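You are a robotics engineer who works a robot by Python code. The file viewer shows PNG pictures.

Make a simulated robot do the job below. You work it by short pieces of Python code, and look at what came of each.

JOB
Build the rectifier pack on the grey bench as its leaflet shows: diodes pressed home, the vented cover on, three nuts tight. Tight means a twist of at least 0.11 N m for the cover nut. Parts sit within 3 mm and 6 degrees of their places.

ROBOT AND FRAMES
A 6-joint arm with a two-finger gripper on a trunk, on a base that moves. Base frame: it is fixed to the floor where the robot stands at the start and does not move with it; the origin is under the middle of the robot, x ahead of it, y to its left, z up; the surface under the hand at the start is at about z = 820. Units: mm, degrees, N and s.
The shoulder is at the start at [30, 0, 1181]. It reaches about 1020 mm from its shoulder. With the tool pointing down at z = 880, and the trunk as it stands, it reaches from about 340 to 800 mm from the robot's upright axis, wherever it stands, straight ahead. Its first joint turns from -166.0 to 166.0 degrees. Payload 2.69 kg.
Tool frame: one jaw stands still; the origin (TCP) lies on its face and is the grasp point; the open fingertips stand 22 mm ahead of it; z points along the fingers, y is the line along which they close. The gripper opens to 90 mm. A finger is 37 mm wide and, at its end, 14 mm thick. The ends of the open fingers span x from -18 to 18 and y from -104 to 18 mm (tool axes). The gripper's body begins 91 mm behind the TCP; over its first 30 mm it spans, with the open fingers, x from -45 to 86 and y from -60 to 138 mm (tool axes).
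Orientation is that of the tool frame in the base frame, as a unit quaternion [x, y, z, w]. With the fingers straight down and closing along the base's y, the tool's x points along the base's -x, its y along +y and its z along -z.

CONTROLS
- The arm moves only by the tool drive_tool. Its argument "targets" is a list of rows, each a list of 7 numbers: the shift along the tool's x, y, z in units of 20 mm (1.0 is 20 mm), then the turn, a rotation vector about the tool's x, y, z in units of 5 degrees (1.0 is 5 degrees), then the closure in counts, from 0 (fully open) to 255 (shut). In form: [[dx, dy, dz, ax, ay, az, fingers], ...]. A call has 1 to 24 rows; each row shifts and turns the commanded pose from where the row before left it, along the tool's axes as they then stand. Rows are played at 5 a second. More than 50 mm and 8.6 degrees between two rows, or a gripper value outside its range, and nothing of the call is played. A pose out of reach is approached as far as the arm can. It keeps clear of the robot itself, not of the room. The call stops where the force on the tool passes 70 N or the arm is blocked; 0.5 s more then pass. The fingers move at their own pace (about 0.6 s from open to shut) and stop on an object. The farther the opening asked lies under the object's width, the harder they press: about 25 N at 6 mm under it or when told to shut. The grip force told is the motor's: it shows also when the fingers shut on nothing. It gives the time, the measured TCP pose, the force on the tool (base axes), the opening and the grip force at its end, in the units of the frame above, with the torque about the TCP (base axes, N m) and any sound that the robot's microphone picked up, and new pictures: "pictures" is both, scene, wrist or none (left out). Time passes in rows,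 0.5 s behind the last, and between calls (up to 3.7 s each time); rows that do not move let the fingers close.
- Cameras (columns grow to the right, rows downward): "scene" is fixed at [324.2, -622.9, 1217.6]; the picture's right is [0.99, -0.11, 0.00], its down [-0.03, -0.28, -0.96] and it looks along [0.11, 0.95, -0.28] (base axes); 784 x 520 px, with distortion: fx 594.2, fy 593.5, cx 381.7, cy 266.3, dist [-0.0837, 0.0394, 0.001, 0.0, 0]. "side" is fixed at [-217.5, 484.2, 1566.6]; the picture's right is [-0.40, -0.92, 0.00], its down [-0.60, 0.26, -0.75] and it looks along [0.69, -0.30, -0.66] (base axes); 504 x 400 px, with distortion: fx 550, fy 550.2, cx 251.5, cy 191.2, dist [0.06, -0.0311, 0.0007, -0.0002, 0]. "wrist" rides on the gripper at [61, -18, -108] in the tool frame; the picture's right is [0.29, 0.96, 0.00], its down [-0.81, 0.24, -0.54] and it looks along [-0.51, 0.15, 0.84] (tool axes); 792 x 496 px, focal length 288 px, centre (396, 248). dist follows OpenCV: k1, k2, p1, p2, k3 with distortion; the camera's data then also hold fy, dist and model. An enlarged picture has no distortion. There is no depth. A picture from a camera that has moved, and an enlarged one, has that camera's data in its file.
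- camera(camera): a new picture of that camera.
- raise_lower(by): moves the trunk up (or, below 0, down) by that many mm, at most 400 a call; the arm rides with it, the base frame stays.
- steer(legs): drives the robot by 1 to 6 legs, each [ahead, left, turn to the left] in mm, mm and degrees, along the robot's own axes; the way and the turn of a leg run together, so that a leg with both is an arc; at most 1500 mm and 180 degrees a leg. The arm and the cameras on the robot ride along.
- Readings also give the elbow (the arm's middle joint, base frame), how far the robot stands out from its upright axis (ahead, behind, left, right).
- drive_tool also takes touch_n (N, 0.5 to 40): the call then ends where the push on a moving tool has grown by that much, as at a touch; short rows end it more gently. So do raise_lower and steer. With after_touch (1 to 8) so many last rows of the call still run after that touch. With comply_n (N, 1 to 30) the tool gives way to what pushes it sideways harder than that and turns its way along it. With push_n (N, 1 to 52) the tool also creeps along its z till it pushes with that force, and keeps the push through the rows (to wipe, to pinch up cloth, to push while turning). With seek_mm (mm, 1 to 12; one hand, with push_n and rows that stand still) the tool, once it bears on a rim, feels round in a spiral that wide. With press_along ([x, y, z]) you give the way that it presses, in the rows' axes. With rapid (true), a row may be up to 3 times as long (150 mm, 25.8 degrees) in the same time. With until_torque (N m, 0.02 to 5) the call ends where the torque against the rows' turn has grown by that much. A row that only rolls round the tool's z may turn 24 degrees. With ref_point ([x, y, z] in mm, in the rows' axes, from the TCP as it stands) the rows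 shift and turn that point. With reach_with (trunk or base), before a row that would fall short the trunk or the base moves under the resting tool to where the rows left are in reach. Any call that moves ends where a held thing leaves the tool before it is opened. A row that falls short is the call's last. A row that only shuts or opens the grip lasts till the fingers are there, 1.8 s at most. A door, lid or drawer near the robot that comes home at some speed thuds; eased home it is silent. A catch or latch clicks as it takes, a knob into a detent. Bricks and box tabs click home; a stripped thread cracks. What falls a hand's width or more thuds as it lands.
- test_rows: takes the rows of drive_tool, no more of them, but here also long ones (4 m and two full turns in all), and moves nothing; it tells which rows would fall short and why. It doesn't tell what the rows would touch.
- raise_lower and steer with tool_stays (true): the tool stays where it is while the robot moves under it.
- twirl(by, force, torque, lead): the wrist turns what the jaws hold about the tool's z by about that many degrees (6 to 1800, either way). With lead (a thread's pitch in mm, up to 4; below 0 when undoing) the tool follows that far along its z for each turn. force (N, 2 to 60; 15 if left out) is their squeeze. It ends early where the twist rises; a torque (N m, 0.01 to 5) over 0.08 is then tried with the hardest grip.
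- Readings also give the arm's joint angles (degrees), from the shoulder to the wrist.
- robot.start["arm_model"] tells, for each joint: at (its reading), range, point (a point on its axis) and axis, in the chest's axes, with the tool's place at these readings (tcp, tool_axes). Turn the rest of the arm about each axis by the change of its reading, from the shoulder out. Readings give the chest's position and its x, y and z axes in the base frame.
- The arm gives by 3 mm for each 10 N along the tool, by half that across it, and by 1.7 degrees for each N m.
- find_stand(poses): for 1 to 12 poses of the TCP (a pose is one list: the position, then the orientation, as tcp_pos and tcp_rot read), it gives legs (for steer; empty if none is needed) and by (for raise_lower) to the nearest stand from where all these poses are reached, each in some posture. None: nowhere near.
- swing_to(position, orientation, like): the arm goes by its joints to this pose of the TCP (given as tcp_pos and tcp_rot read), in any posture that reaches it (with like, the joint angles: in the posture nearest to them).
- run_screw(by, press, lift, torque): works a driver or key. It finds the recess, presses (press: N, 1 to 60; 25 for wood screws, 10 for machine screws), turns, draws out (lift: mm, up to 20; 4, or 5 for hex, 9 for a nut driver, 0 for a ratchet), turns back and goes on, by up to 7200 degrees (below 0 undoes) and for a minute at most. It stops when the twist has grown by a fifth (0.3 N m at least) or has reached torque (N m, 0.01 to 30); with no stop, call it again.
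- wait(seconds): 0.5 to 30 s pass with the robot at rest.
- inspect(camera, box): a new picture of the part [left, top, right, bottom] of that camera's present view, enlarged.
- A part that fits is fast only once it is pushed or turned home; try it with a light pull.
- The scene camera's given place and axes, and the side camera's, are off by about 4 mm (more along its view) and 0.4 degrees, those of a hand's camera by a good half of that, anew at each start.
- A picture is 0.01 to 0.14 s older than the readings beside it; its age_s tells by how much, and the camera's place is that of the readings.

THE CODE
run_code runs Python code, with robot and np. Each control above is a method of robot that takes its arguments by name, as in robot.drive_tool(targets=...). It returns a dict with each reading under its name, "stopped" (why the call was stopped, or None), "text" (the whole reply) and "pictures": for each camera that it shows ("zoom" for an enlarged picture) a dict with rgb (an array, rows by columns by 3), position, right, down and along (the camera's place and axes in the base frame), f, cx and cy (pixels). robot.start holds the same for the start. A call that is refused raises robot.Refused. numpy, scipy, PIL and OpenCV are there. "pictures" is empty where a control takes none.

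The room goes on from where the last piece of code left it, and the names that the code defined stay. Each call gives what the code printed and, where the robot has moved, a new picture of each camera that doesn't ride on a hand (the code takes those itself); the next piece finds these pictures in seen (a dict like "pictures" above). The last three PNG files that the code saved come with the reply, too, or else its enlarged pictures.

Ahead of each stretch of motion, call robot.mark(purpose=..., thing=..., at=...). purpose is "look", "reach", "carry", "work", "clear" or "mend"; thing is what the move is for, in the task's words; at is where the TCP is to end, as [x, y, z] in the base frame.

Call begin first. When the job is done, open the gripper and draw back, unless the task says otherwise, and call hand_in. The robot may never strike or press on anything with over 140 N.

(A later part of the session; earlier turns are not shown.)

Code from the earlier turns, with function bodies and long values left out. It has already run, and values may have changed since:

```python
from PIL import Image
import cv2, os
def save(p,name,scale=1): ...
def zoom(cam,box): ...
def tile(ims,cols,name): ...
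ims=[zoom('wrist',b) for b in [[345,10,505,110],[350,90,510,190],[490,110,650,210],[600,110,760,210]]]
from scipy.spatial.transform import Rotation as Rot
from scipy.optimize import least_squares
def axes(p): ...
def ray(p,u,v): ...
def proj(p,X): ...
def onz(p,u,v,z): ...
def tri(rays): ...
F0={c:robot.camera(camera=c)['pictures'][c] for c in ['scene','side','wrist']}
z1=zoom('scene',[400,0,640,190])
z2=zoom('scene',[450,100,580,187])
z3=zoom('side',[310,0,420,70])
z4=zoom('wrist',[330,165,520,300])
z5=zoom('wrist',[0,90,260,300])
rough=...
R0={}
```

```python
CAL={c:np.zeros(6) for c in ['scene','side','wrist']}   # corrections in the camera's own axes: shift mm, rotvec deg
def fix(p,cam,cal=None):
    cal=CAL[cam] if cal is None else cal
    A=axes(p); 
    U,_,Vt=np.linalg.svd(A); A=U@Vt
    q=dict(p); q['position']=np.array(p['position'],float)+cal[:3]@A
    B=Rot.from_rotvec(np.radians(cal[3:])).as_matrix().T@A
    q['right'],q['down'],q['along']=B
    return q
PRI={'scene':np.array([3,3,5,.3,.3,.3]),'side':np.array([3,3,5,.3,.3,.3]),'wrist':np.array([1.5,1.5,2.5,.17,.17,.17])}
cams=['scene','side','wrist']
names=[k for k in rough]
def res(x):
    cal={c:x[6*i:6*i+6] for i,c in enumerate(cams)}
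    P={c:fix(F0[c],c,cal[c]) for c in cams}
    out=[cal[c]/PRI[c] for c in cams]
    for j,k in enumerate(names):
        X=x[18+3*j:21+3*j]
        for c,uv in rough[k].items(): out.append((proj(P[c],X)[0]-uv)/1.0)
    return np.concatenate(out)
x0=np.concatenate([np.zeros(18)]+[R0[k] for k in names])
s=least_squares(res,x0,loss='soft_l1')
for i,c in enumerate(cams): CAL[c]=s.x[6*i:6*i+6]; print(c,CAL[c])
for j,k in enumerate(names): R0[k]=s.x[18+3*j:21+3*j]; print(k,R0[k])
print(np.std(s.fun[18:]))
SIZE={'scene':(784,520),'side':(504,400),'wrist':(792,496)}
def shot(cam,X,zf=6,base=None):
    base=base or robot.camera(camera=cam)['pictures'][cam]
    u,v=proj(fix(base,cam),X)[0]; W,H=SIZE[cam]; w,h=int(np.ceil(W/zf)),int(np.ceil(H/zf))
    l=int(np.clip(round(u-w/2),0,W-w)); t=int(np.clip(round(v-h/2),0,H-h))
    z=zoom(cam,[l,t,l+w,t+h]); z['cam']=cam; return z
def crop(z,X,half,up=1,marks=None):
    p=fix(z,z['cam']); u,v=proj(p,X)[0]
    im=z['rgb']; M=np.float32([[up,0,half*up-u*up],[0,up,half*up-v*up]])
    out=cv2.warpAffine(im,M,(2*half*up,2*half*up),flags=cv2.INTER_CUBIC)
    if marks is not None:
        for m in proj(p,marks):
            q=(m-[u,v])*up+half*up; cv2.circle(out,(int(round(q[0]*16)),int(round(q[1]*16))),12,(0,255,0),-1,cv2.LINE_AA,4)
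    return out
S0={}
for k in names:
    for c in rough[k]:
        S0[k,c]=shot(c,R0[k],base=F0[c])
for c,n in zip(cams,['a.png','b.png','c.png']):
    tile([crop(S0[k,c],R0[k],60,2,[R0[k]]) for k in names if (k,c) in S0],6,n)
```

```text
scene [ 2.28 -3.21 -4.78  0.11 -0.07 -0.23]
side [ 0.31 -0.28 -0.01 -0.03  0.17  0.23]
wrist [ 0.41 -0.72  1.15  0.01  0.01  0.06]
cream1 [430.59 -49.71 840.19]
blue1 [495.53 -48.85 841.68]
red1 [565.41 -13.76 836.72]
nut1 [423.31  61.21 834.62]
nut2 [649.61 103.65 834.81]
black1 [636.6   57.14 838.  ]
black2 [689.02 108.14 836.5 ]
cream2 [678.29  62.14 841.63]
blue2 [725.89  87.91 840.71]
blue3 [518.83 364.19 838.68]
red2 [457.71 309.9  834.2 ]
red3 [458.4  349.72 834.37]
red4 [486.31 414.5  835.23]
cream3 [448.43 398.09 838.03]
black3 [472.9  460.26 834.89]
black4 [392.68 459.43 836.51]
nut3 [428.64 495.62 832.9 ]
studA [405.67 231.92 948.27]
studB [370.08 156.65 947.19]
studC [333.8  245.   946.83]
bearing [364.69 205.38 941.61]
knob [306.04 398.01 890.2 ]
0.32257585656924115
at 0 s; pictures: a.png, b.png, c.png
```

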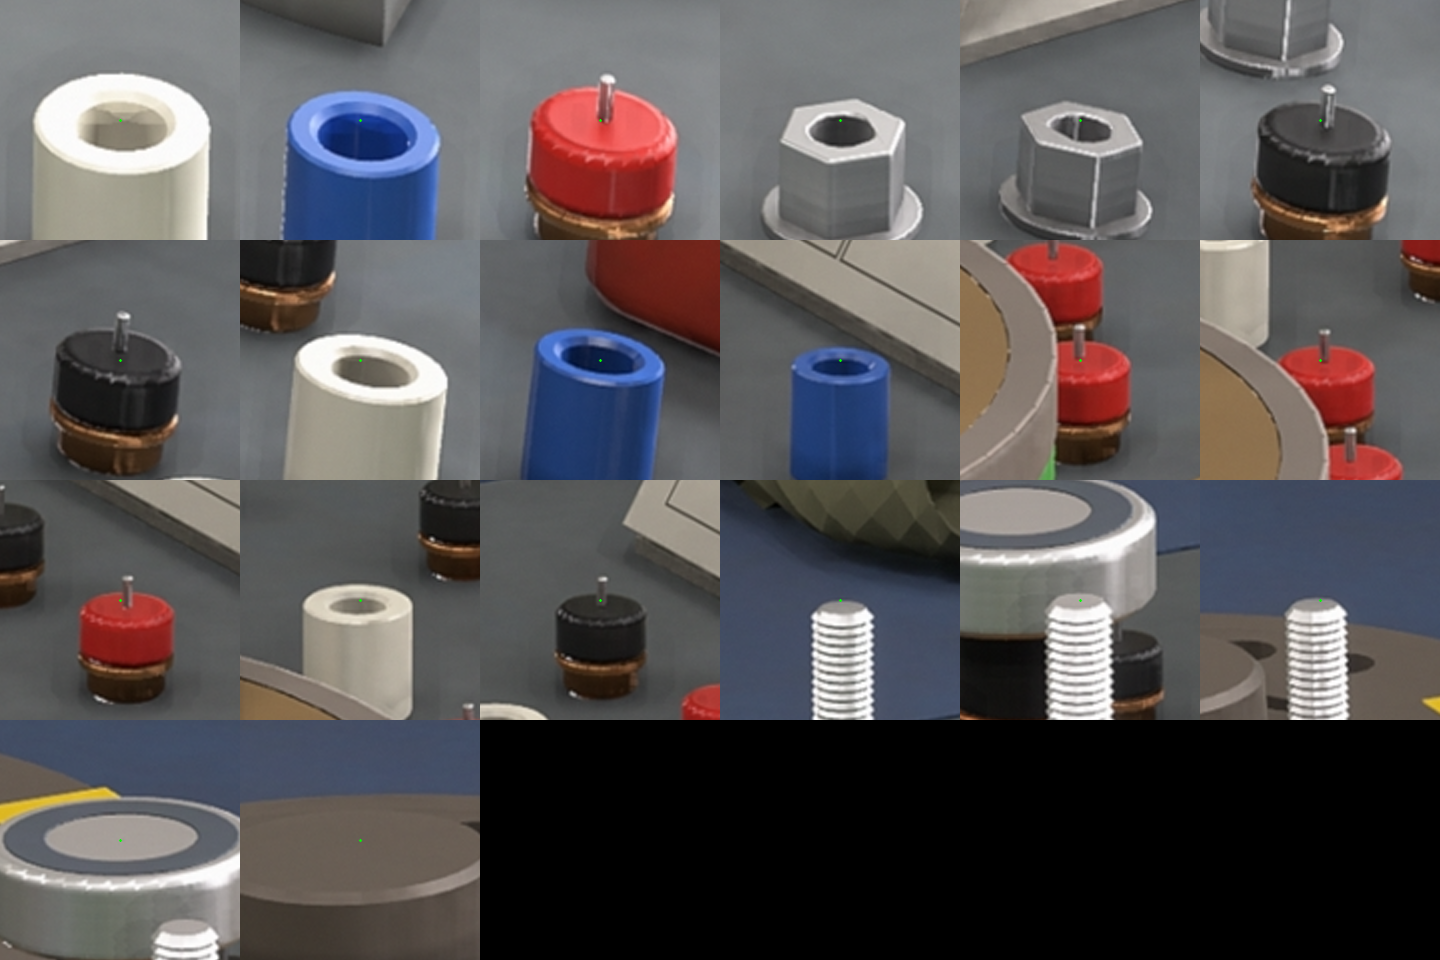

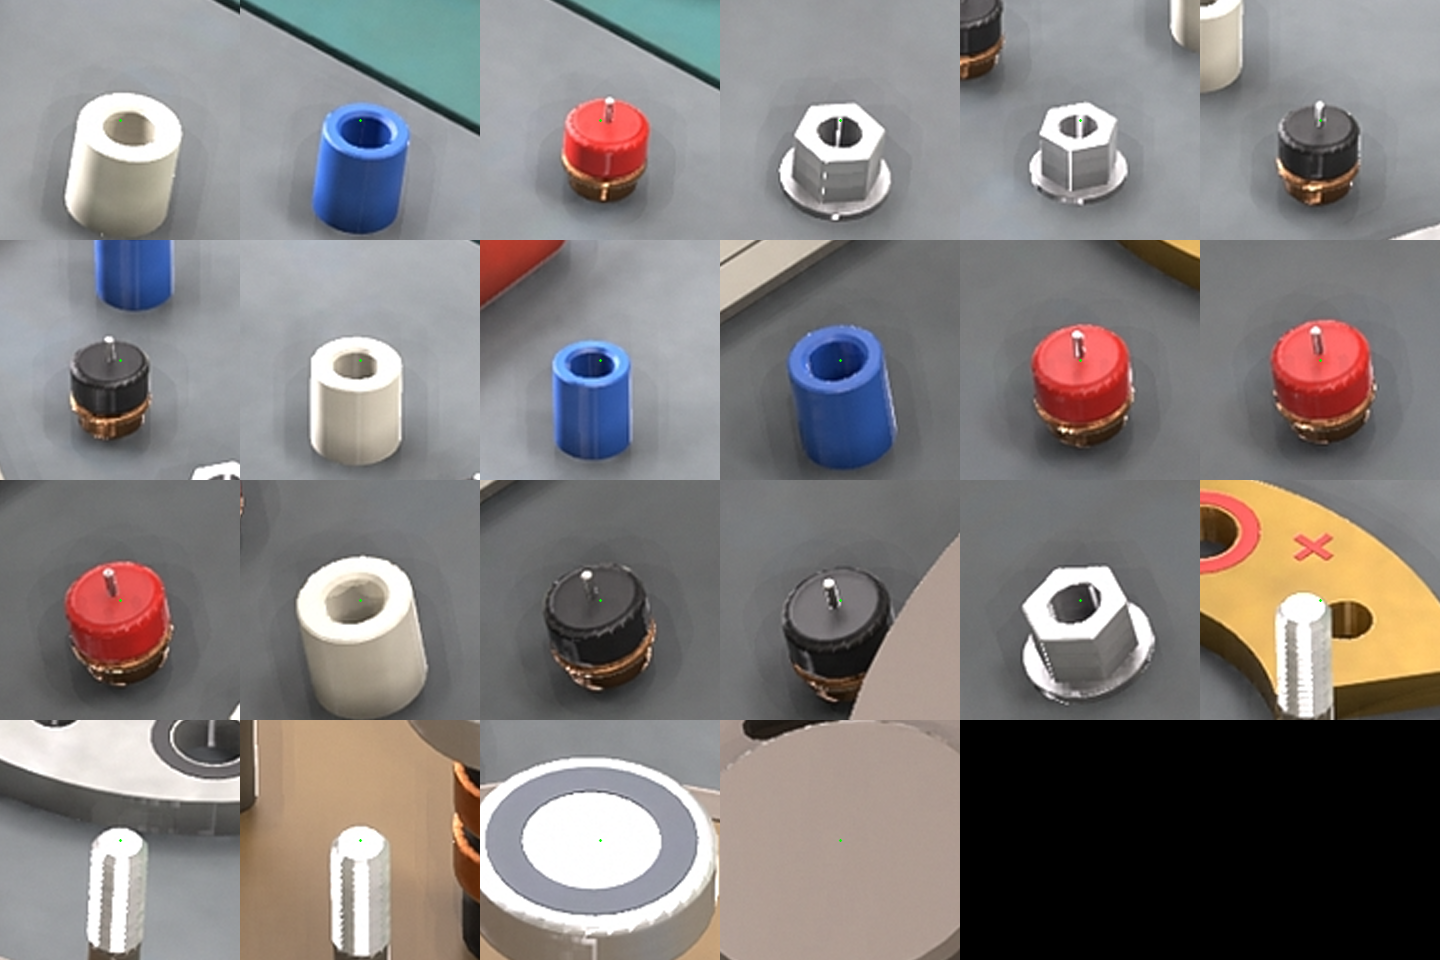

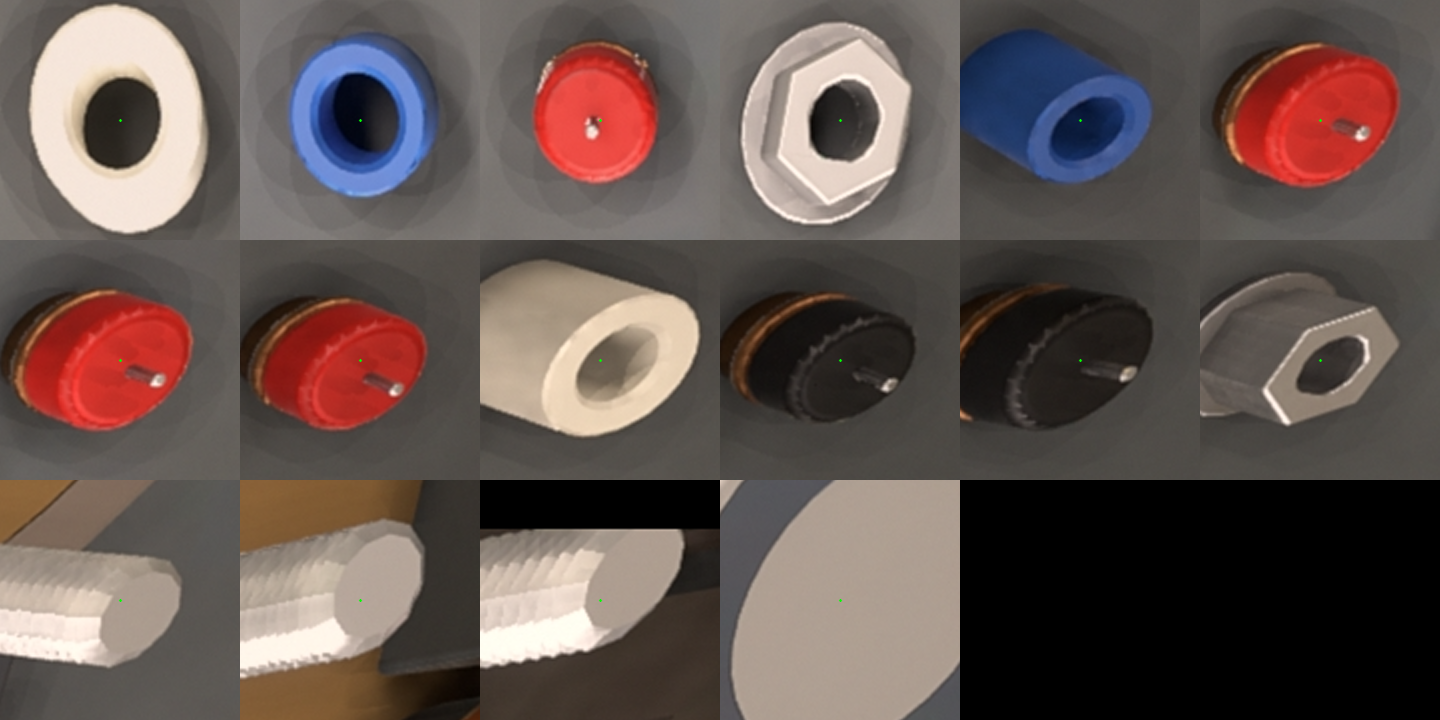

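```python
hand={'scene':{'cream1':(122,122),'blue1':(364,133),'red1':(608,78),'nut1':(842,130),'nut2':(1081,128),'black1':(1329,89),'black2':(123,315),'cream2':(371,369),'blue2':(600,357),'blue3':(840,365),'red2':(1080,326),'red3':(1325,331),'red4':(127,577),'cream3':(358,605),'black3':(602,578),'studA':(841,607),'studB':(1079,602),'studC':(1317,605),'bearing':(121,837.5)},
'side':{'cream1':(129,127.5),'blue1':(366,130),'red1':(610,101),'nut1':(839,131),'nut2':(1078,126),'black1':(1320,105),'black2':(109,341),'cream2':(356.5,365),'blue2':(592.5,364),'blue3':(835,358),'red2':(1078,336),'red3':(1315,331),'red4':(108,573),'cream3':(355,599),'black3':(587,576),'black4':(829,584),'nut3':(1074,602),'studA':(1303,607),'studB':(120,843),'studC':(361,843),'bearing':(592,840)},
'wrist':{'cream1':(116,118.5),'blue1':(358,119.5),'red1':(592,131),'nut1':(845,122),'blue3':(1089,128),'red2':(1363,133),'red3':(158,380),'red4':(397,389),'cream3':(621,364.5),'black3':(890,385),'black4':(1128,374),'nut3':(1330.5,366),'studA':(140,613),'studB':(378,593)}}
OBS=[]  # (name, cam, picture (raw), uv, sigma px)
for c in cams:
    for k,(a,b) in hand[c].items():
        z=S0[k,c]; u,v=proj(fix(z,c),R0[k])[0]
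        OBS.append((k,c,{kk:vv for kk,vv in z.items() if kk!='rgb'},np.array([u+(a%240-120)/2,v+(b%240-120)/2]),1.0))
PT={k:v.copy() for k,v in R0.items()}
def BA(obs,extra=None,verbose=True):
    nm=sorted({o[0] for o in obs}); ix={k:i for i,k in enumerate(nm)}
    pre=[]
    for k,c,p,uv,sg in obs:
        A=axes(p); U,_,Vt=np.linalg.svd(A); A=U@Vt
        pre.append((ix[k],cams.index(c),A,np.array(p['position'],float),np.array([(uv[0]-p['cx'])/p['f'],(uv[1]-p['cy'])/p['f']]),p['f']/sg))
    I=np.array([q[0] for q in pre]);C=np.array([q[1] for q in pre]);AA=np.array([q[2] for q in pre]);PP=np.array([q[3] for q in pre]);NN=np.array([q[4] for q in pre]);WW=np.array([q[5] for q in pre])
    pri=np.concatenate([PRI[c] for c in cams]); X0=np.array([PT[k] for k in nm])
    def f(x):
        cal=x[:18].reshape(3,6); X=x[18:].reshape(-1,3)
        Rm=Rot.from_rotvec(np.radians(cal[:,3:])).as_matrix()
        cc=np.einsum('nij,nj->ni',AA,X[I]-PP)-cal[C,:3]
        cc=np.einsum('nji,nj->ni',Rm[C],cc)
        e=(cc[:,:2]/cc[:,2:]-NN)*WW[:,None]
        out=[e.ravel(),x[:18]/pri,((X-X0)/50).ravel()]
        if extra: out.append(np.array(extra({k:X[i] for k,i in ix.items()})))
        return np.concatenate(out)
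    s=least_squares(f,np.concatenate([CAL[c] for c in cams]+[X0.ravel()]),loss='soft_l1',f_scale=1.5)
    cov=np.linalg.inv(s.jac.T@s.jac); sd=np.sqrt(np.diag(cov))
    for i,c in enumerate(cams):
        CAL[c]=s.x[6*i:6*i+6]
        if verbose: print(c,CAL[c],'+-',sd[6*i:6*i+6])
    for k,i in ix.items(): PT[k]=s.x[18+3*i:21+3*i]
    e=s.fun[:2*len(obs)].reshape(-1,2)
    if verbose:
        print('rms',e.std()); print('worst',[(obs[i][0],obs[i][1],np.round(e[i],1).tolist()) for i in np.argsort(-np.linalg.norm(e,axis=1))[:5]])
    return {k:sd[18+3*i:21+3*i] for k,i in ix.items()},e
def same(P):
    out=[]
    for g in ['cream','blue','nut','stud',('red','black')]:
        zs=np.array([v[2] for k,v in P.items() if k.startswith(g) and len(k)<=6]); out+=list((zs-zs.mean())/0.1)
    return out
sd,e=BA(OBS,same)
for k in names: print(k,PT[k],sd.get(k))
# plates
S0['silver','wrist']=zoom('wrist',[380,90,540,200]); S0['gold','wrist']=zoom('wrist',[480,120,620,208])
S0['silver','scene']=zoom('scene',[425,365,556,452]); S0['gold','scene']=zoom('scene',[380,310,511,397])
S0['silver','side']=zoom('side',[253,148,337,215]); S0['gold','side']=zoom('side',[175,183,259,250])
for k in ['silver','gold']:
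    for c in cams: S0[k,c]['cam']=c
tile([S0[k,c] for c in cams for k in ['silver','gold']],2,'a.png')
```

```text
scene [ 1.51 -0.53 -8.82  0.4  -0.03 -0.03] +- [1.91 1.89 3.79 0.05 0.12 0.06]
side [ 1.65 -0.68  1.56 -0.02  0.09  0.23] +- [2.3  2.03 4.31 0.07 0.12 0.09]
wrist [ 1.1  -0.25  0.73  0.1  -0.09  0.02] +- [1.59 1.3  1.9  0.12 0.09 0.11]
rms 0.26184022993585215
worst [('red2', 'side', [-0.4, -0.8]), ('cream1', 'wrist', [0.4, -0.6]), ('studA', 'side', [0.4, 0.5]), ('blue3', 'side', [0.5, 0.4]), ('nut1', 'side', [0.4, 0.5])]
cream1 [429.97 -50.35 839.98] [1.69 1.78 2.52]
blue1 [495.32 -49.51 840.07] [1.79 1.8  2.53]
red1 [565.42 -14.68 841.6 ] [1.97 1.8  2.52]
nut1 [422.85  61.81 833.68] [1.73 1.71 2.55]
nut2 [650.3  104.04 833.68] [2.32 1.96 2.55]
black1 [637.62  57.25 841.59] [2.25 1.91 2.52]
black2 [690.25 110.14 841.58] [2.46 2.01 2.52]
cream2 [680.31  62.34 839.98] [2.41 1.97 2.53]
blue2 [727.3   89.31 840.07] [2.61 2.04 2.53]
blue3 [518.95 364.46 840.07] [2.1  2.45 2.53]
red2 [457.18 309.82 841.58] [1.94 2.21 2.52]
red3 [458.77 349.34 841.57] [1.98 2.35 2.52]
red4 [487.36 414.89 841.59] [2.1  2.62 2.52]
cream3 [447.94 398.47 839.99] [2.03 2.54 2.53]
black3 [473.16 460.72 841.58] [2.13 2.81 2.52]
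black4 [392.84 459.77 841.58] [2.06 2.76 2.52]
nut3 [428.77 495.83 833.69] [2.13 2.94 2.56]
studA [405.79 234.22 948.45] [1.76 1.9  2.12]
studB [369.38 157.16 948.42] [1.7  1.71 2.12]
studC [332.85 245.12 948.42] [1.79 1.9  2.13]
bearing [364.41 206.68 943.4 ] [1.75 1.83 2.15]
knob [306.04 398.01 890.2 ] None
at 0 s; pictures: a.png
```

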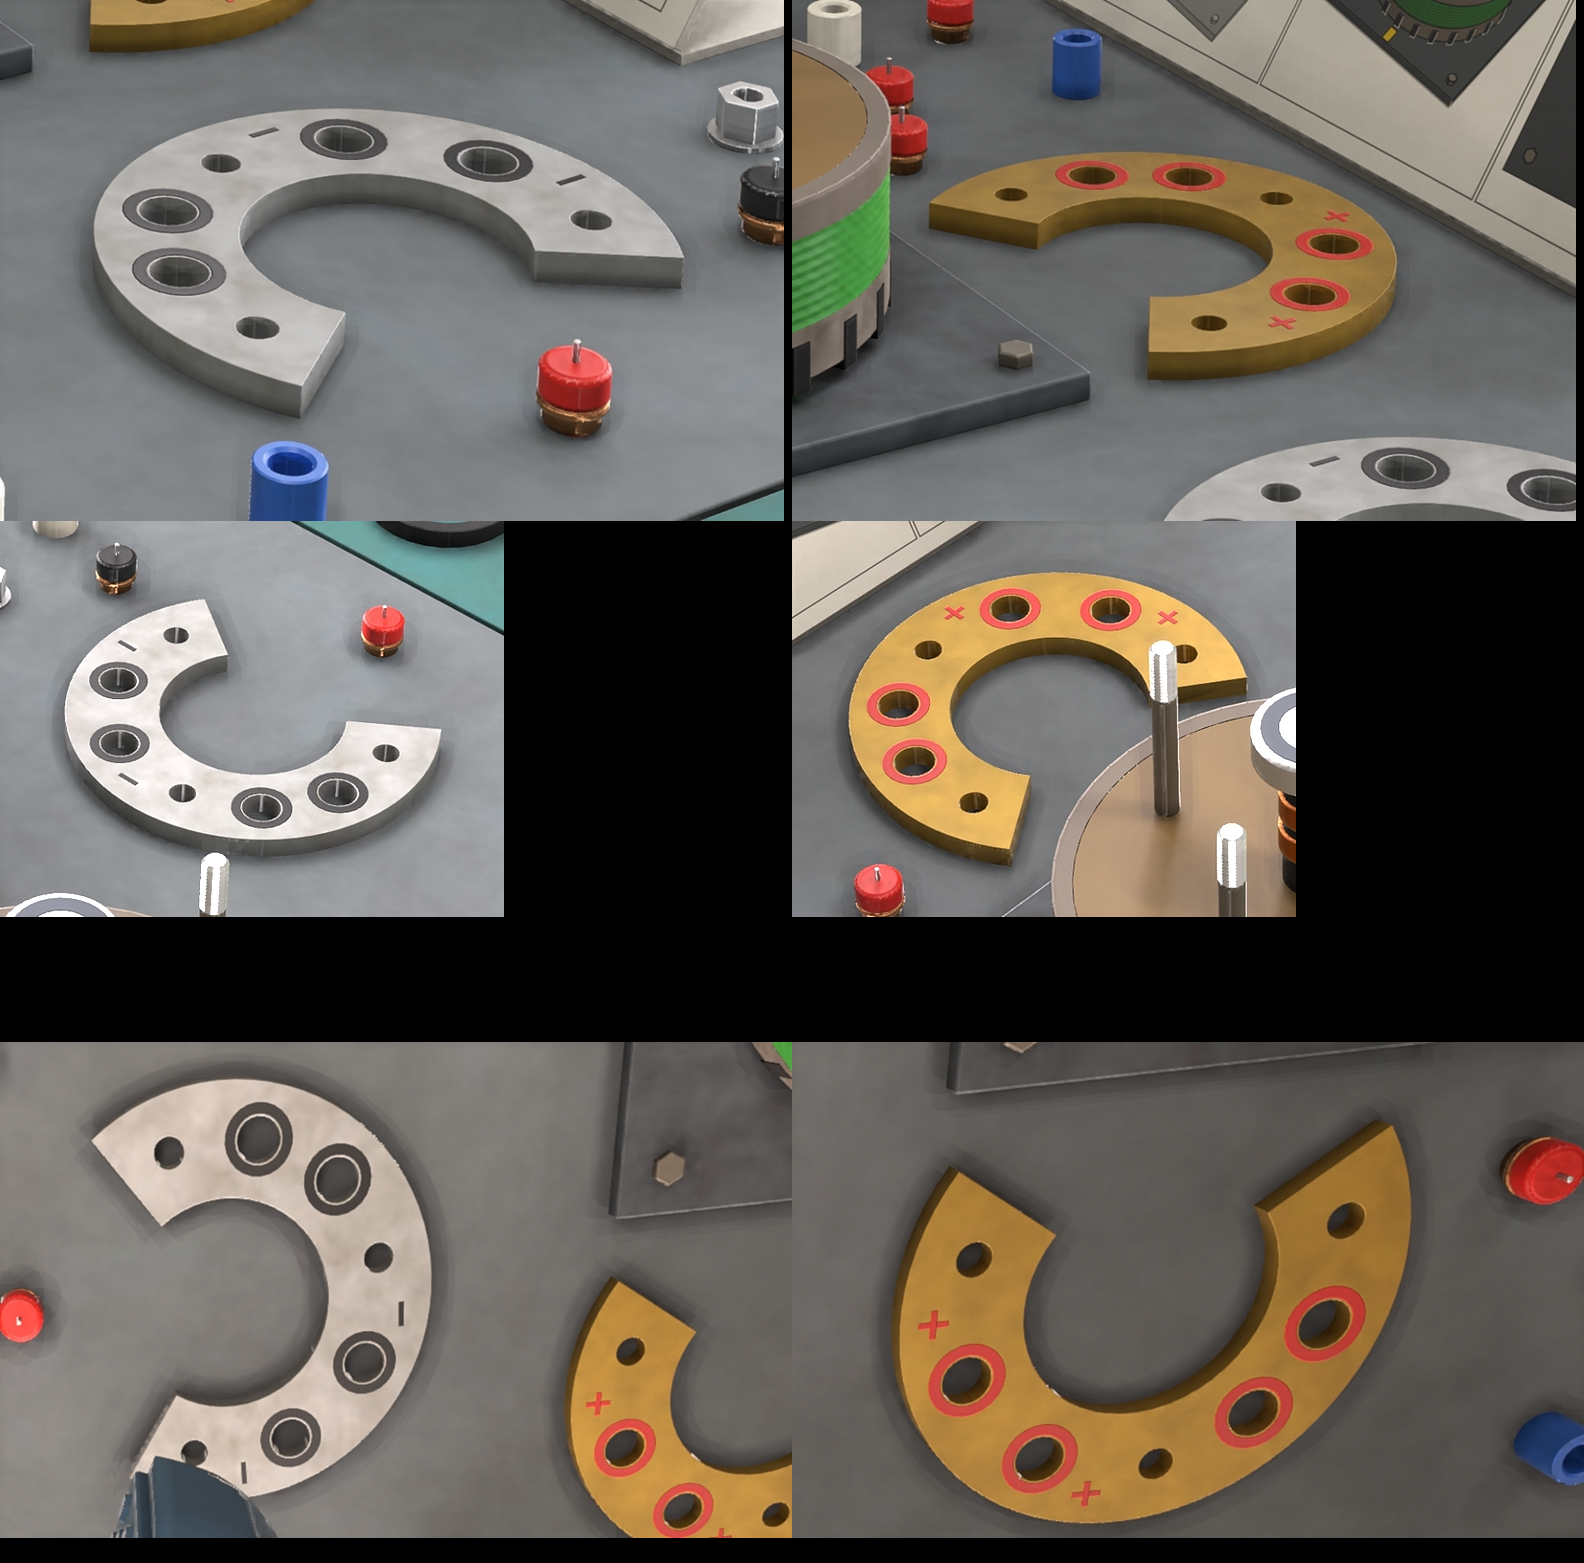

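```python
from scipy.ndimage import map_coordinates, gaussian_filter
def edges(z,pts,nrm,w,pol=0,chan=None):
    # pts,nrm: pixel points and unit normals; returns offsets along the normal of the strongest edge, and strength
    im=z['rgb'].astype(float)
    ts=np.arange(-w-1,w+1.01,0.25)
    P=pts[:,None,:]+ts[None,:,None]*nrm[:,None,:]
    if chan is not None: im=(im@np.array(chan,float))[...,None]
    V=np.stack([map_coordinates(im[...,i],[P[...,1],P[...,0]],order=1,mode='nearest') for i in range(im.shape[2])],-1)
    V=gaussian_filter(V,(0,2.5,0)); G=np.gradient(V,axis=1)*4
    g=np.linalg.norm(G,axis=2) if pol==0 else pol*G.mean(2)
    g[:,:4]=-1e9; g[:,-4:]=-1e9
    i=g.argmax(1); n=np.arange(len(pts)); ok=(i>4)&(i<len(ts)-5)
    i=np.clip(i,5,len(ts)-6); a,b,c=g[n,i-1],g[n,i],g[n,i+1]
    d=np.clip(0.5*(a-c)/np.minimum(a-2*b+c,-1e-9),-1,1)
    H,W=im.shape[:2]; ok&=(pts[:,0]>w)&(pts[:,0]<W-w)&(pts[:,1]>w)&(pts[:,1]<H-w)
    return ts[i]+d*.25,np.where(ok,b,0)
def basis(n):
    n=np.array(n,float); n/=np.linalg.norm(n); a=np.array([1.,0,0]); a=a-n*(a@n); a/=np.linalg.norm(a); return a,np.cross(n,a)
def fitcirc(z,X,r,w=4,pol=0,arc=(0,360),chan=None,fixr=False,n=(0,0,1),N=72,it=3,minstr=3):
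    p=fix(z,z['cam']); X=np.array(X,float); a,b=basis(n)
    th=np.radians(np.linspace(arc[0],arc[1],N,endpoint=False)); D=np.outer(np.cos(th),a)+np.outer(np.sin(th),b); T=-np.outer(np.sin(th),a)+np.outer(np.cos(th),b)
    for k in range(it):
        pts=proj(p,X+r*D); t=proj(p,X+r*D+0.01*T)-pts; o=proj(p,X+(r+.01)*D)-pts
        nr=np.stack([t[:,1],-t[:,0]],1); nr/=np.linalg.norm(nr,axis=1)[:,None]; nr*=np.sign((nr*o).sum(1))[:,None]
        off,st=edges(z,pts,nr,w if k==0 else max(2,w*0.6**k),pol,chan); ok=st>minstr
        E=pts+off[:,None]*nr
        def f(x): return ((proj(p,X+x[0]*a+x[1]*b+(r+(0 if fixr else x[2]))*D)-E)*nr).sum(1)[ok]
        s=least_squares(f,[0,0,0],loss='cauchy',f_scale=0.5)
        X=X+s.x[0]*a+s.x[1]*b; r=r+(0 if fixr else s.x[2])
    return dict(X=X,r=r,mad=float(np.median(np.abs(s.fun))),n=int(ok.sum()),uv=proj(p,X)[0],E=E[ok])
def bare(z): return {k:v for k,v in z.items() if k!='rgb'}
init={('silver','scene'):[(257,327),(179,271),(168,211),(221,163),(343,139),(488,161),(591,219)],
('silver','side'):[(386,753-521),(338,792-521),(261,807-521),(182,793-521),(119,743-521),(118,680-521),(176,635-521)],
('silver','wrist'):[(169,1152-1042),(259,1139-1042),(337,1179-1042),(378,1256-1042),(364,1362-1042),(291,1437-1042),None],
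('gold','scene'):[(1011-792,194),(1092-792,175),(1189-792,176),(1276-792,198),(1333-792,244),(1309-792,294),(1209-792,323)],
('gold','side'):[(974-792,802-521),(915-792,761-521),(899-792,704-521),(928-792,650-521),(1010-792,608-521),(1111-792,610-521),None],
('gold','wrist'):[(1346-792,1220-1042),(1325-792,1323-1042),(1254-792,1412-1042),(1156-792,1463-1042),(1040-792,1458-1042),(967-792,1379-1042),(974-792,1258-1042)]}
for pl in ['silver','gold']:
    for i in range(7):
        X,e=tri([ray(fix(S0[pl,c],c),*init[pl,c][i]) for c in cams if init[pl,c][i]])
        k=f'{pl}_{i}'; PT[k]=X; stud=i in (0,3,6); out=[]
        for c in cams:
            if not init[pl,c][i]: continue
            z=S0[pl,c]; X1=onz(fix(z,c),*init[pl,c][i],X[2])
            f=fitcirc(z,X1,3.7 if stud else 8.2,w=4,pol=1 if (stud or pl=='silver') else 0)
            out.append((c,round(f['r'],2),round(f['mad'],2),f['n']))
            OBS.append((k,c,bare(z),f['uv'],0.5))
        print(k,X,out)
def same2(P):
    out=same(P)
    zs=np.array([v[2] for k,v in P.items() if k.startswith(('silver_','gold_'))]); return out+list((zs-zs.mean())/0.1)
sd,e=BA(OBS,same2)
def circ(P):
    A=np.c_[2*P[:,:2],np.ones(len(P))]; s=np.linalg.lstsq(A,(P[:,:2]**2).sum(1),rcond=None)[0]; return s[:2],np.sqrt(s[2]+s[0]**2+s[1]**2)
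for pl in ['silver','gold']:
    P=np.array([PT[f'{pl}_{i}'] for i in range(7)]); c,r=circ(P)
    print(pl,c,r,P[:,2].mean(),np.linalg.norm(P[:,:2]-c,axis=1),np.degrees(np.arctan2(P[:,1]-c[1],P[:,0]-c[0])))
P=np.array([PT[k] for k in ['studC','studA','studB']]); c,r=circ(P); print(c,r,np.degrees(np.arctan2(P[:,1]-c[1],P[:,0]-c[0])),PT['bearing'])
```

```text
silver_0 [505.88  16.68 830.35] [('scene', np.float64(4.63), 0.08, 72), ('side', np.float64(4.63), 0.07, 72), ('wrist', np.float64(4.58), 0.07, 69)]
numpy/_core/fromnumeric.py:3860: RuntimeWarning: Mean of empty slice.
  return _methods._mean(a, axis=axis, dtype=dtype,
numpy/_core/_methods.py:144: RuntimeWarning: invalid value encountered in scalar divide
  ret = ret.dtype.type(ret / rcount)
silver_1 [494.57  41.68 830.48] [('scene', np.float64(7.76), 0.21, 49), ('side', np.float64(6.47), 0.1, 72), ('wrist', np.float64(8.2), nan, 0)]
silver_2 [498.39  68.91 830.27] [('scene', np.float64(7.01), 0.54, 61), ('side', np.float64(7.33), 0.22, 58), ('wrist', np.float64(8.2), nan, 0)]
silver_3 [515.86  90.06 830.19] [('scene', np.float64(4.61), 0.09, 72), ('side', np.float64(4.63), 0.06, 72), ('wrist', np.float64(4.55), 0.08, 72)]
silver_4 [547.99  98.63 830.3 ] [('scene', np.float64(8.3), 0.33, 45), ('side', np.float64(6.47), 0.11, 72), ('wrist', np.float64(8.2), nan, 0)]
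silver_5 [578.97  84.36 830.31] [('scene', np.float64(8.33), 0.33, 45), ('side', np.float64(6.46), 0.07, 72), ('wrist', np.float64(6.46), 0.06, 68)]
silver_6 [593.51  54.29 830.45] [('scene', np.float64(4.58), 0.1, 72), ('side', np.float64(4.62), 0.1, 72)]
gold_0 [482.57 269.49 830.39] [('scene', np.float64(4.58), 0.07, 72), ('side', np.float64(4.61), 0.11, 72), ('wrist', np.float64(4.61), 0.08, 72)]
gold_1 [507.64 280.48 830.41] [('scene', np.float64(6.5), 0.14, 72), ('side', np.float64(6.55), 0.11, 72), ('wrist', np.float64(6.57), 0.09, 72)]
gold_2 [534.81 276.48 830.53] [('scene', np.float64(6.49), 0.14, 72), ('side', np.float64(6.53), 0.09, 72), ('wrist', np.float64(6.56), 0.09, 72)]
gold_3 [555.83 258.9  830.28] [('scene', np.float64(4.55), 0.05, 72), ('side', np.float64(4.58), 0.11, 72), ('wrist', np.float64(4.61), 0.07, 72)]
gold_4 [563.86 226.55 830.43] [('scene', np.float64(6.5), 0.16, 72), ('side', np.float64(6.53), 0.07, 72), ('wrist', np.float64(6.56), 0.09, 72)]
gold_5 [549.23 195.62 830.43] [('scene', np.float64(6.52), 0.19, 72), ('side', np.float64(6.51), 0.08, 72), ('wrist', np.float64(6.56), 0.09, 72)]
gold_6 [519.27 181.45 830.22] [('scene', np.float64(4.6), 0.05, 72), ('wrist', np.float64(4.6), 0.08, 72)]
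scene [ 0.98 -0.7  -8.97  0.39  0.   -0.07] +- [1.85 1.84 3.62 0.03 0.11 0.05]
side [ 2.   -0.8   1.57 -0.03  0.07  0.24] +- [2.28 1.94 4.25 0.05 0.11 0.08]
wrist [ 1.12 -0.14  0.98  0.11 -0.08  0.02] +- [1.59 1.29 1.88 0.11 0.08 0.1 ]
rms 0.8487882697740797
worst [('silver_5', 'scene', [1.4, -6.8]), ('silver_4', 'scene', [0.3, -6.9]), ('silver_2', 'wrist', [-1.9, 3.7]), ('silver_2', 'side', [-0.3, 1.6]), ('silver_2', 'scene', [-1.4, 0.2])]
silver [544.22  48.97] 49.82119991314134 830.2249536954214 [49.78 50.02 49.5  50.   49.88 49.71 49.86] [-139.83 -172.03  156.23  124.21   85.52   45.51    6.42]
gold [514.62 231.34] 49.86403365908895 830.2346767260694 [49.85 49.87 49.87 49.88 49.84 49.87 49.87] [129.62  97.67  65.71  33.69  -5.29 -45.29 -84.24]
[364.5  206.75] 49.7466617502283 [129.4   33.65 -84.21] [364.48 206.77 943.38]
at 0 s; pictures: none, as the robot has not moved
```

```python
OBS=[o for o in OBS if not (o[0].startswith(('silver_','gold_')) and int(o[0][-1]) not in (0,3,6))]
for pl in ['silver','gold']:
    for i in (1,2,4,5):
        k=f'{pl}_{i}'; out=[]
        for c in cams:
            z=S0[pl,c]; X1=onz(fix(z,c),*init[pl,c][i],830.25)
            f=fitcirc(z,X1,9.3,w=5,pol=1 if pl=='silver' else 0)
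            out.append((c,round(float(f['r']),2),round(f['mad'],2),f['n']))
            OBS.append((k,c,bare(z),f['uv'],0.5))
        print(k,out)
ANG=np.array([96,64,32,0,-39,-79,-118.])
def same3(P):
    out=same2(P)
    for pl in ['silver','gold']:
        if pl+'_0' in P: out.append((np.linalg.norm(P[pl+'_0']-P[pl+'_6'])-100*np.sin(np.radians(107)))/0.05)
    return out
sd,e=BA(OBS,same2)
PL={}
for pl in ['silver','gold']:
    P=np.array([PT[f'{pl}_{i}'] for i in range(7)]); c,r=circ(P); a=np.degrees(np.arctan2(P[:,1]-c[1],P[:,0]-c[0]))
    print(pl,c,r,P[:,2].mean(),np.linalg.norm(P[:,:2]-c,axis=1),a,(a-a[3]+180)%360-180)
    C=np.r_[c,P[:,2].mean()]; PL[pl]=(C,a[3])
    for cam in cams:
        z=S0[pl,cam]
        print(cam,[ (round(float(f['r']),2),round(f['mad'],2),f['X']) for f in [fitcirc(z,C,rr,w=5,arc=(a[3]-125,a[3]+105)) for rr in (33,66)]],'diode hole',[round(float(fitcirc(z,P[i],5.6,w=2.5,pol=1)['r']),2) for i in (1,2,4,5)])
    z=fix(S0[pl,'wrist'],'wrist')
for pl,uvs in [('silver',[(93,1140-1042),(163,1226-1042),(177,1396-1042)]),('gold',[(957-792,1172-1042),(1056-792,1236-1042),(1268-792,1212-1042),(1392-792,1125-1042)])]:
    C,a3=PL[pl]
    for uv in uvs:
        X=onz(fix(S0[pl,'wrist'],'wrist'),*uv,C[2])-C; print(pl,np.hypot(*X[:2]),(np.degrees(np.arctan2(X[1],X[0]))-a3+180)%360-180)
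# thickness of the plate by its end corner in the scene picture
z=fix(S0['silver','scene'],'scene'); X=onz(z,682,258,830.25); print([ (h,proj(z,X-[0,0,h])[0]) for h in (6,7,8,9)], 'seen (681,288)')
B1=zoom('scene',[285,275,416,362]);B2=zoom('scene',[285,325,416,412]);B3=zoom('side',[220,195,304,262]);B4=zoom('side',[220,235,304,302])
for z,c in [(B1,'scene'),(B2,'scene'),(B3,'side'),(B4,'side')]: z['cam']=c
tile([B1,B2,B3,B4],2,'a.png')
C1=zoom('scene',[255,265,386,352]); C2=zoom('side',[108,265,220,354]); C3=zoom('wrist',[660,0,792,120]); C4=zoom('side',[108,290,220,379])
for z,c in [(C1,'scene'),(C2,'side'),(C3,'wrist'),(C4,'side')]: z['cam']=c
tile([C1,C3,C2,C4],2,'b.png')
```

```text
silver_1 [('scene', 10.45, 0.1, 72), ('side', 10.42, 0.07, 72), ('wrist', 10.33, 0.07, 72)]
silver_2 [('scene', 10.44, 0.12, 72), ('side', 10.42, 0.06, 72), ('wrist', 10.33, 0.07, 72)]
silver_4 [('scene', 10.4, 0.1, 72), ('side', 10.42, 0.07, 72), ('wrist', 10.33, 0.06, 72)]
silver_5 [('scene', 10.39, 0.07, 72), ('side', 10.41, 0.06, 72), ('wrist', 10.33, 0.07, 72)]
gold_1 [('scene', 10.45, 0.12, 72), ('side', 10.4, 0.13, 72), ('wrist', 10.37, 0.18, 72)]
gold_2 [('scene', 10.43, 0.1, 72), ('side', 10.4, 0.11, 72), ('wrist', 10.38, 0.15, 72)]
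gold_4 [('scene', 10.38, 0.11, 72), ('side', 10.41, 0.11, 72), ('wrist', 10.39, 0.14, 72)]
gold_5 [('scene', 10.44, 0.12, 72), ('side', 10.41, 0.08, 72), ('wrist', 10.39, 0.14, 72)]
scene [ 1.16 -0.57 -9.01  0.4  -0.02 -0.04] +- [1.86 1.83 3.61 0.03 0.11 0.05]
side [ 1.77 -0.79  1.62 -0.03  0.09  0.22] +- [2.25 1.94 4.25 0.05 0.11 0.08]
wrist [ 1.12 -0.16  0.84  0.14 -0.08  0.02] +- [1.59 1.29 1.86 0.11 0.08 0.1 ]
rms 0.2525886375981385
worst [('red2', 'side', [-0.4, -0.9]), ('red2', 'scene', [-0.8, 0.3]), ('cream1', 'wrist', [0.3, -0.6]), ('black3', 'side', [-0.4, -0.5]), ('blue3', 'wrist', [0.3, 0.5])]
silver [543.82  48.89] 49.84090876014312 830.3797409534772 [49.79 49.87 49.88 49.83 49.83 49.8  49.89] [-139.64 -171.7   156.29  124.22   85.35   45.29    6.2 ] [  96.14   64.08   32.07    0.    -38.87  -78.93 -118.02]
scene [(32.84, 0.06, array([543.85,  48.74, 830.38])), (65.72, 0.07, array([543.85,  48.82, 830.38]))] diode hole [6.53, 6.52, 6.47, 6.47]
side [(32.85, 0.08, array([543.81,  48.95, 830.38])), (65.78, 0.08, array([543.8 ,  48.99, 830.38]))] diode hole [6.47, 6.47, 6.47, 6.45]
wrist [(32.78, 0.08, array([543.85,  48.88, 830.38])), (65.83, 0.07, array([543.88,  48.83, 830.38]))] diode hole [15.52, 6.5, 6.46, 6.46]
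gold [514.2  231.11] 49.849771297246626 830.3701796825868 [49.79 49.9  49.85 49.9  49.78 49.83 49.9 ] [129.57  97.75  65.77  33.63  -5.3  -45.31 -84.16] [  95.95   64.13   32.14    0.    -38.93  -78.94 -117.79]
scene [(32.78, 0.08, array([514.26, 230.98, 830.37])), (65.84, 0.07, array([514.2 , 230.99, 830.37]))] diode hole [6.49, 6.48, 6.49, 6.51]
side [(32.88, 0.09, array([514.31, 231.17, 830.37])), (65.8, 0.12, array([514.32, 231.18, 830.37]))] diode hole [6.54, 6.53, 6.52, 6.51]
wrist [(32.85, 0.09, array([514.31, 231.07, 830.37])), (65.76, 0.1, array([514.38, 231.11, 830.37]))] diode hole [14.73, 5.6, 6.56, 5.6]
silver 65.39871090414184 113.66149655874437
silver 32.4418037298546 113.32458563546783
silver 33.12051820383307 -135.14490567086398
gold 66.08274870625839 -135.54262648943455
gold 32.600170311628865 -135.2486684387279
gold 32.98547588350907 113.8303644961585
gold 65.71423079930615 113.9002626808242
[(6, array([680.02, 282.  ])), (7, array([679.7 , 285.99])), (8, array([679.37, 289.98])), (9, array([679.04, 293.96]))] seen (681,288)
at 0 s; pictures: a.png, b.png
```

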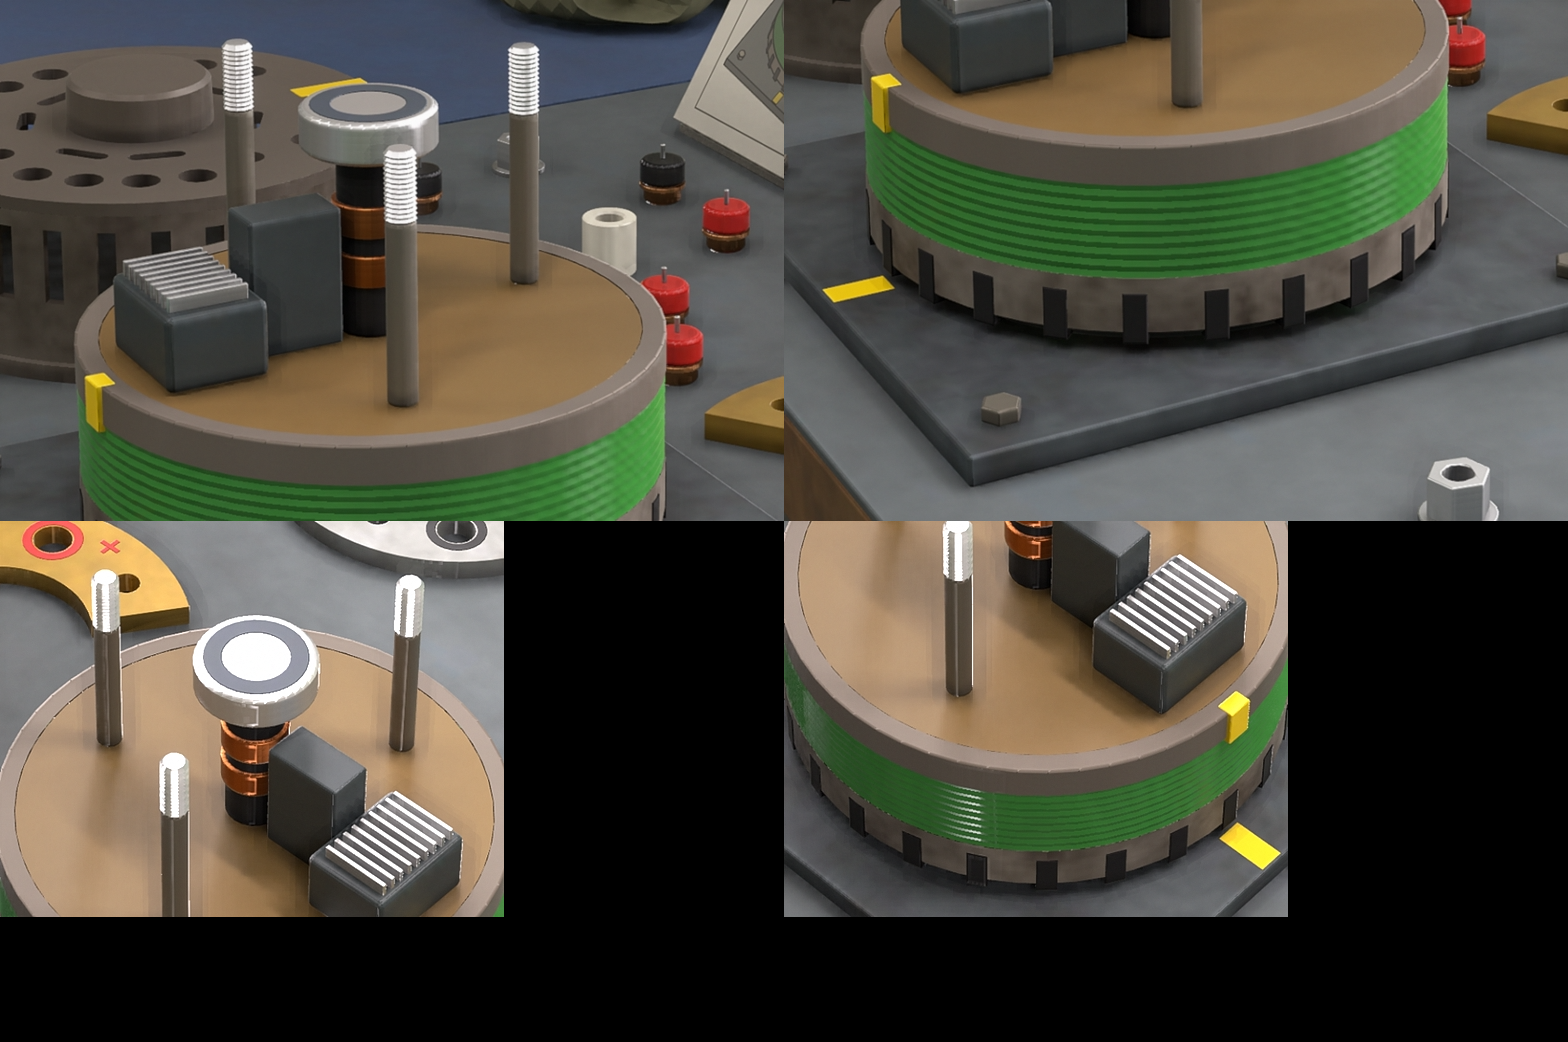

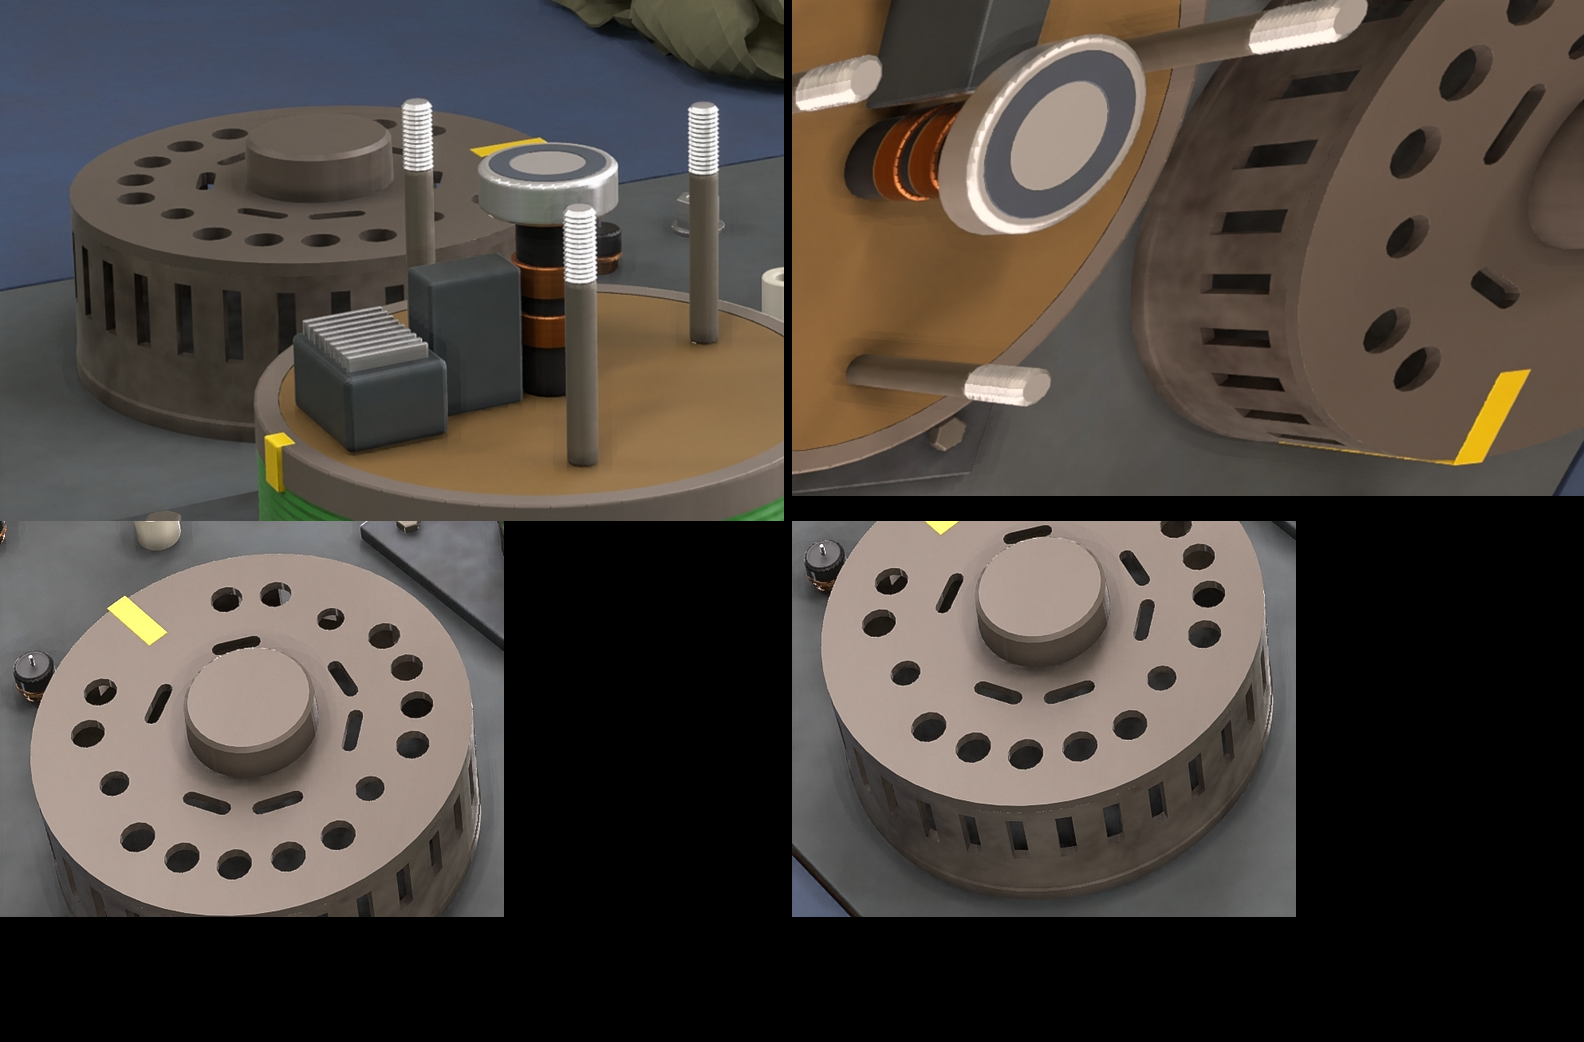

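```python
from PIL import ImageDraw
def profile(z,axis,rr,z0,z1,s=12,step=2,lab=4,dirv=None):
    # resample the picture on the vertical plane through the axis that faces the camera, with a mm grid
    p=fix(z,z['cam']); d=np.array(axis[:2])-p['position'][:2]; d/=np.linalg.norm(d); e=np.array([d[1],-d[0],0]) if dirv is None else np.array(dirv,float)
    W=int(2*rr*s);H=int((z1-z0)*s)
    a,h=np.meshgrid(np.arange(W)/s-rr,z1-np.arange(H)/s)
    X=np.array([axis[0],axis[1],0])+a.reshape(-1,1)*e+h.reshape(-1,1)*np.array([0,0,1.])
    uv=proj(p,X).reshape(H,W,2).astype(np.float32)
    im=Image.fromarray(cv2.remap(z['rgb'],uv[...,0],uv[...,1],cv2.INTER_CUBIC)); D=ImageDraw.Draw(im,'RGBA')
    for t in np.arange(-(rr//step)*step,rr,step):
        D.line([((t+rr)*s,0),((t+rr)*s,H)],fill=(0,255,255,110 if t%lab==0 else 45))
        if t%lab==0: D.text(((t+rr)*s+2,0),str(int(t)),fill=(255,255,0,255))
    for t in np.arange(np.ceil(z0/step)*step,z1,step):
        D.line([(0,(z1-t)*s),(W,(z1-t)*s)],fill=(0,255,255,110 if t%lab==0 else 45))
        if t%lab==0: D.text((0,(z1-t)*s-10),str(int(t)),fill=(255,255,0,255))
    return np.array(im)
tile([profile(S0[k,'scene'],PT[k],12,816,846,s=16) for k in ['red1','black1','red4','black3','cream1','blue1','nut1','nut2']],4,'a.png')
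O=PT['bearing'].copy()
save(profile(B1,O,82,860,956,s=9,step=5,lab=10),'b.png')
def plan(z,C,rr,s=6,step=10):
    p=fix(z,z['cam']); W=int(2*rr*s); a,b=np.meshgrid(np.arange(W)/s-rr,rr-np.arange(W)/s)
    X=np.stack([C[0]+a.ravel(),C[1]+b.ravel(),np.full(a.size,C[2])],1); uv=proj(p,X).reshape(W,W,2).astype(np.float32)
    im=Image.fromarray(cv2.remap(z['rgb'],uv[...,0],uv[...,1],cv2.INTER_CUBIC)); D=ImageDraw.Draw(im,'RGBA')
    if step:
      for t in np.arange(-(rr//step)*step,rr,step):
        D.line([((t+rr)*s,0),((t+rr)*s,W)],fill=(0,255,255,70)); D.text(((t+rr)*s+2,0),str(int(t)),fill=(255,255,0,255))
        D.line([(0,(rr-t)*s),(W,(rr-t)*s)],fill=(0,255,255,70)); D.text((0,(rr-t)*s-10),str(int(t)),fill=(255,255,0,255))
    return np.array(im)
def T2(*a): return tri([ray(fix(z,z['cam']),u,v) for z,u,v in a])
print('stud bases',T2((B1,403,399),(B3,402,744-521)),T2((B1,525,278),(B3,109,739-521)))
print('thread end', T2((B1,400,220),(B3,407,630-521)))
print('cover holes',T2((C1,177,213),(C2,370,788-521)),T2((C2,331,618-521),(C3,1407-792,237)),T2((C1,319,134),(C2,249,695-521)))
print('brush top',T2((B1,229,207),(B3,302,727-521)),T2((B1,254,222),(B3,332,789-521)))
print('reg corner',T2((B1,167,313),(B3,461,842-521)))
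print('mark',T2((B1,100,381),(B4,1234-784,702-521)), T2((B2,858-784,289),(B4,1250-784,846-521)))
```

```text
stud bases (array([368.97, 156.92, 884.51]), [0.3322740484935285, 0.3322740484934005]) (array([405.86, 234.34, 884.25]), [0.3370191139539621, 0.33701911395367556])
thread end (array([369.07, 157.25, 930.28]), [0.08023138138440125, 0.08023138138436817])
cover holes (array([262.54, 370.1 , 877.63]), [0.06067916762815942, 0.060679167628239945]) (array([336.02, 359.22, 877.64]), [0.057476080060391836, 0.057476080060400926]) (array([304.43, 397.5 , 891.91]), [0.07000574378181128, 0.07000574378190837])
brush top (array([336.79, 199.71, 926.42]), [9.845464637208163, 9.845464637208524]) (array([334.67, 197.28, 916.08]), [0.6734220911445074, 0.6734220911444533])
reg corner (array([312.65, 168.31, 904.15]), [0.9801802601373388, 0.9801802601373801])
mark (array([296.74, 178.14, 883.99]), [0.24574347003482952, 0.24574347003504637]) (array([287.75, 174.74, 830.36]), [0.03472819394675291, 0.03472819394669831])
at 0 s; pictures: a.png, b.png
```

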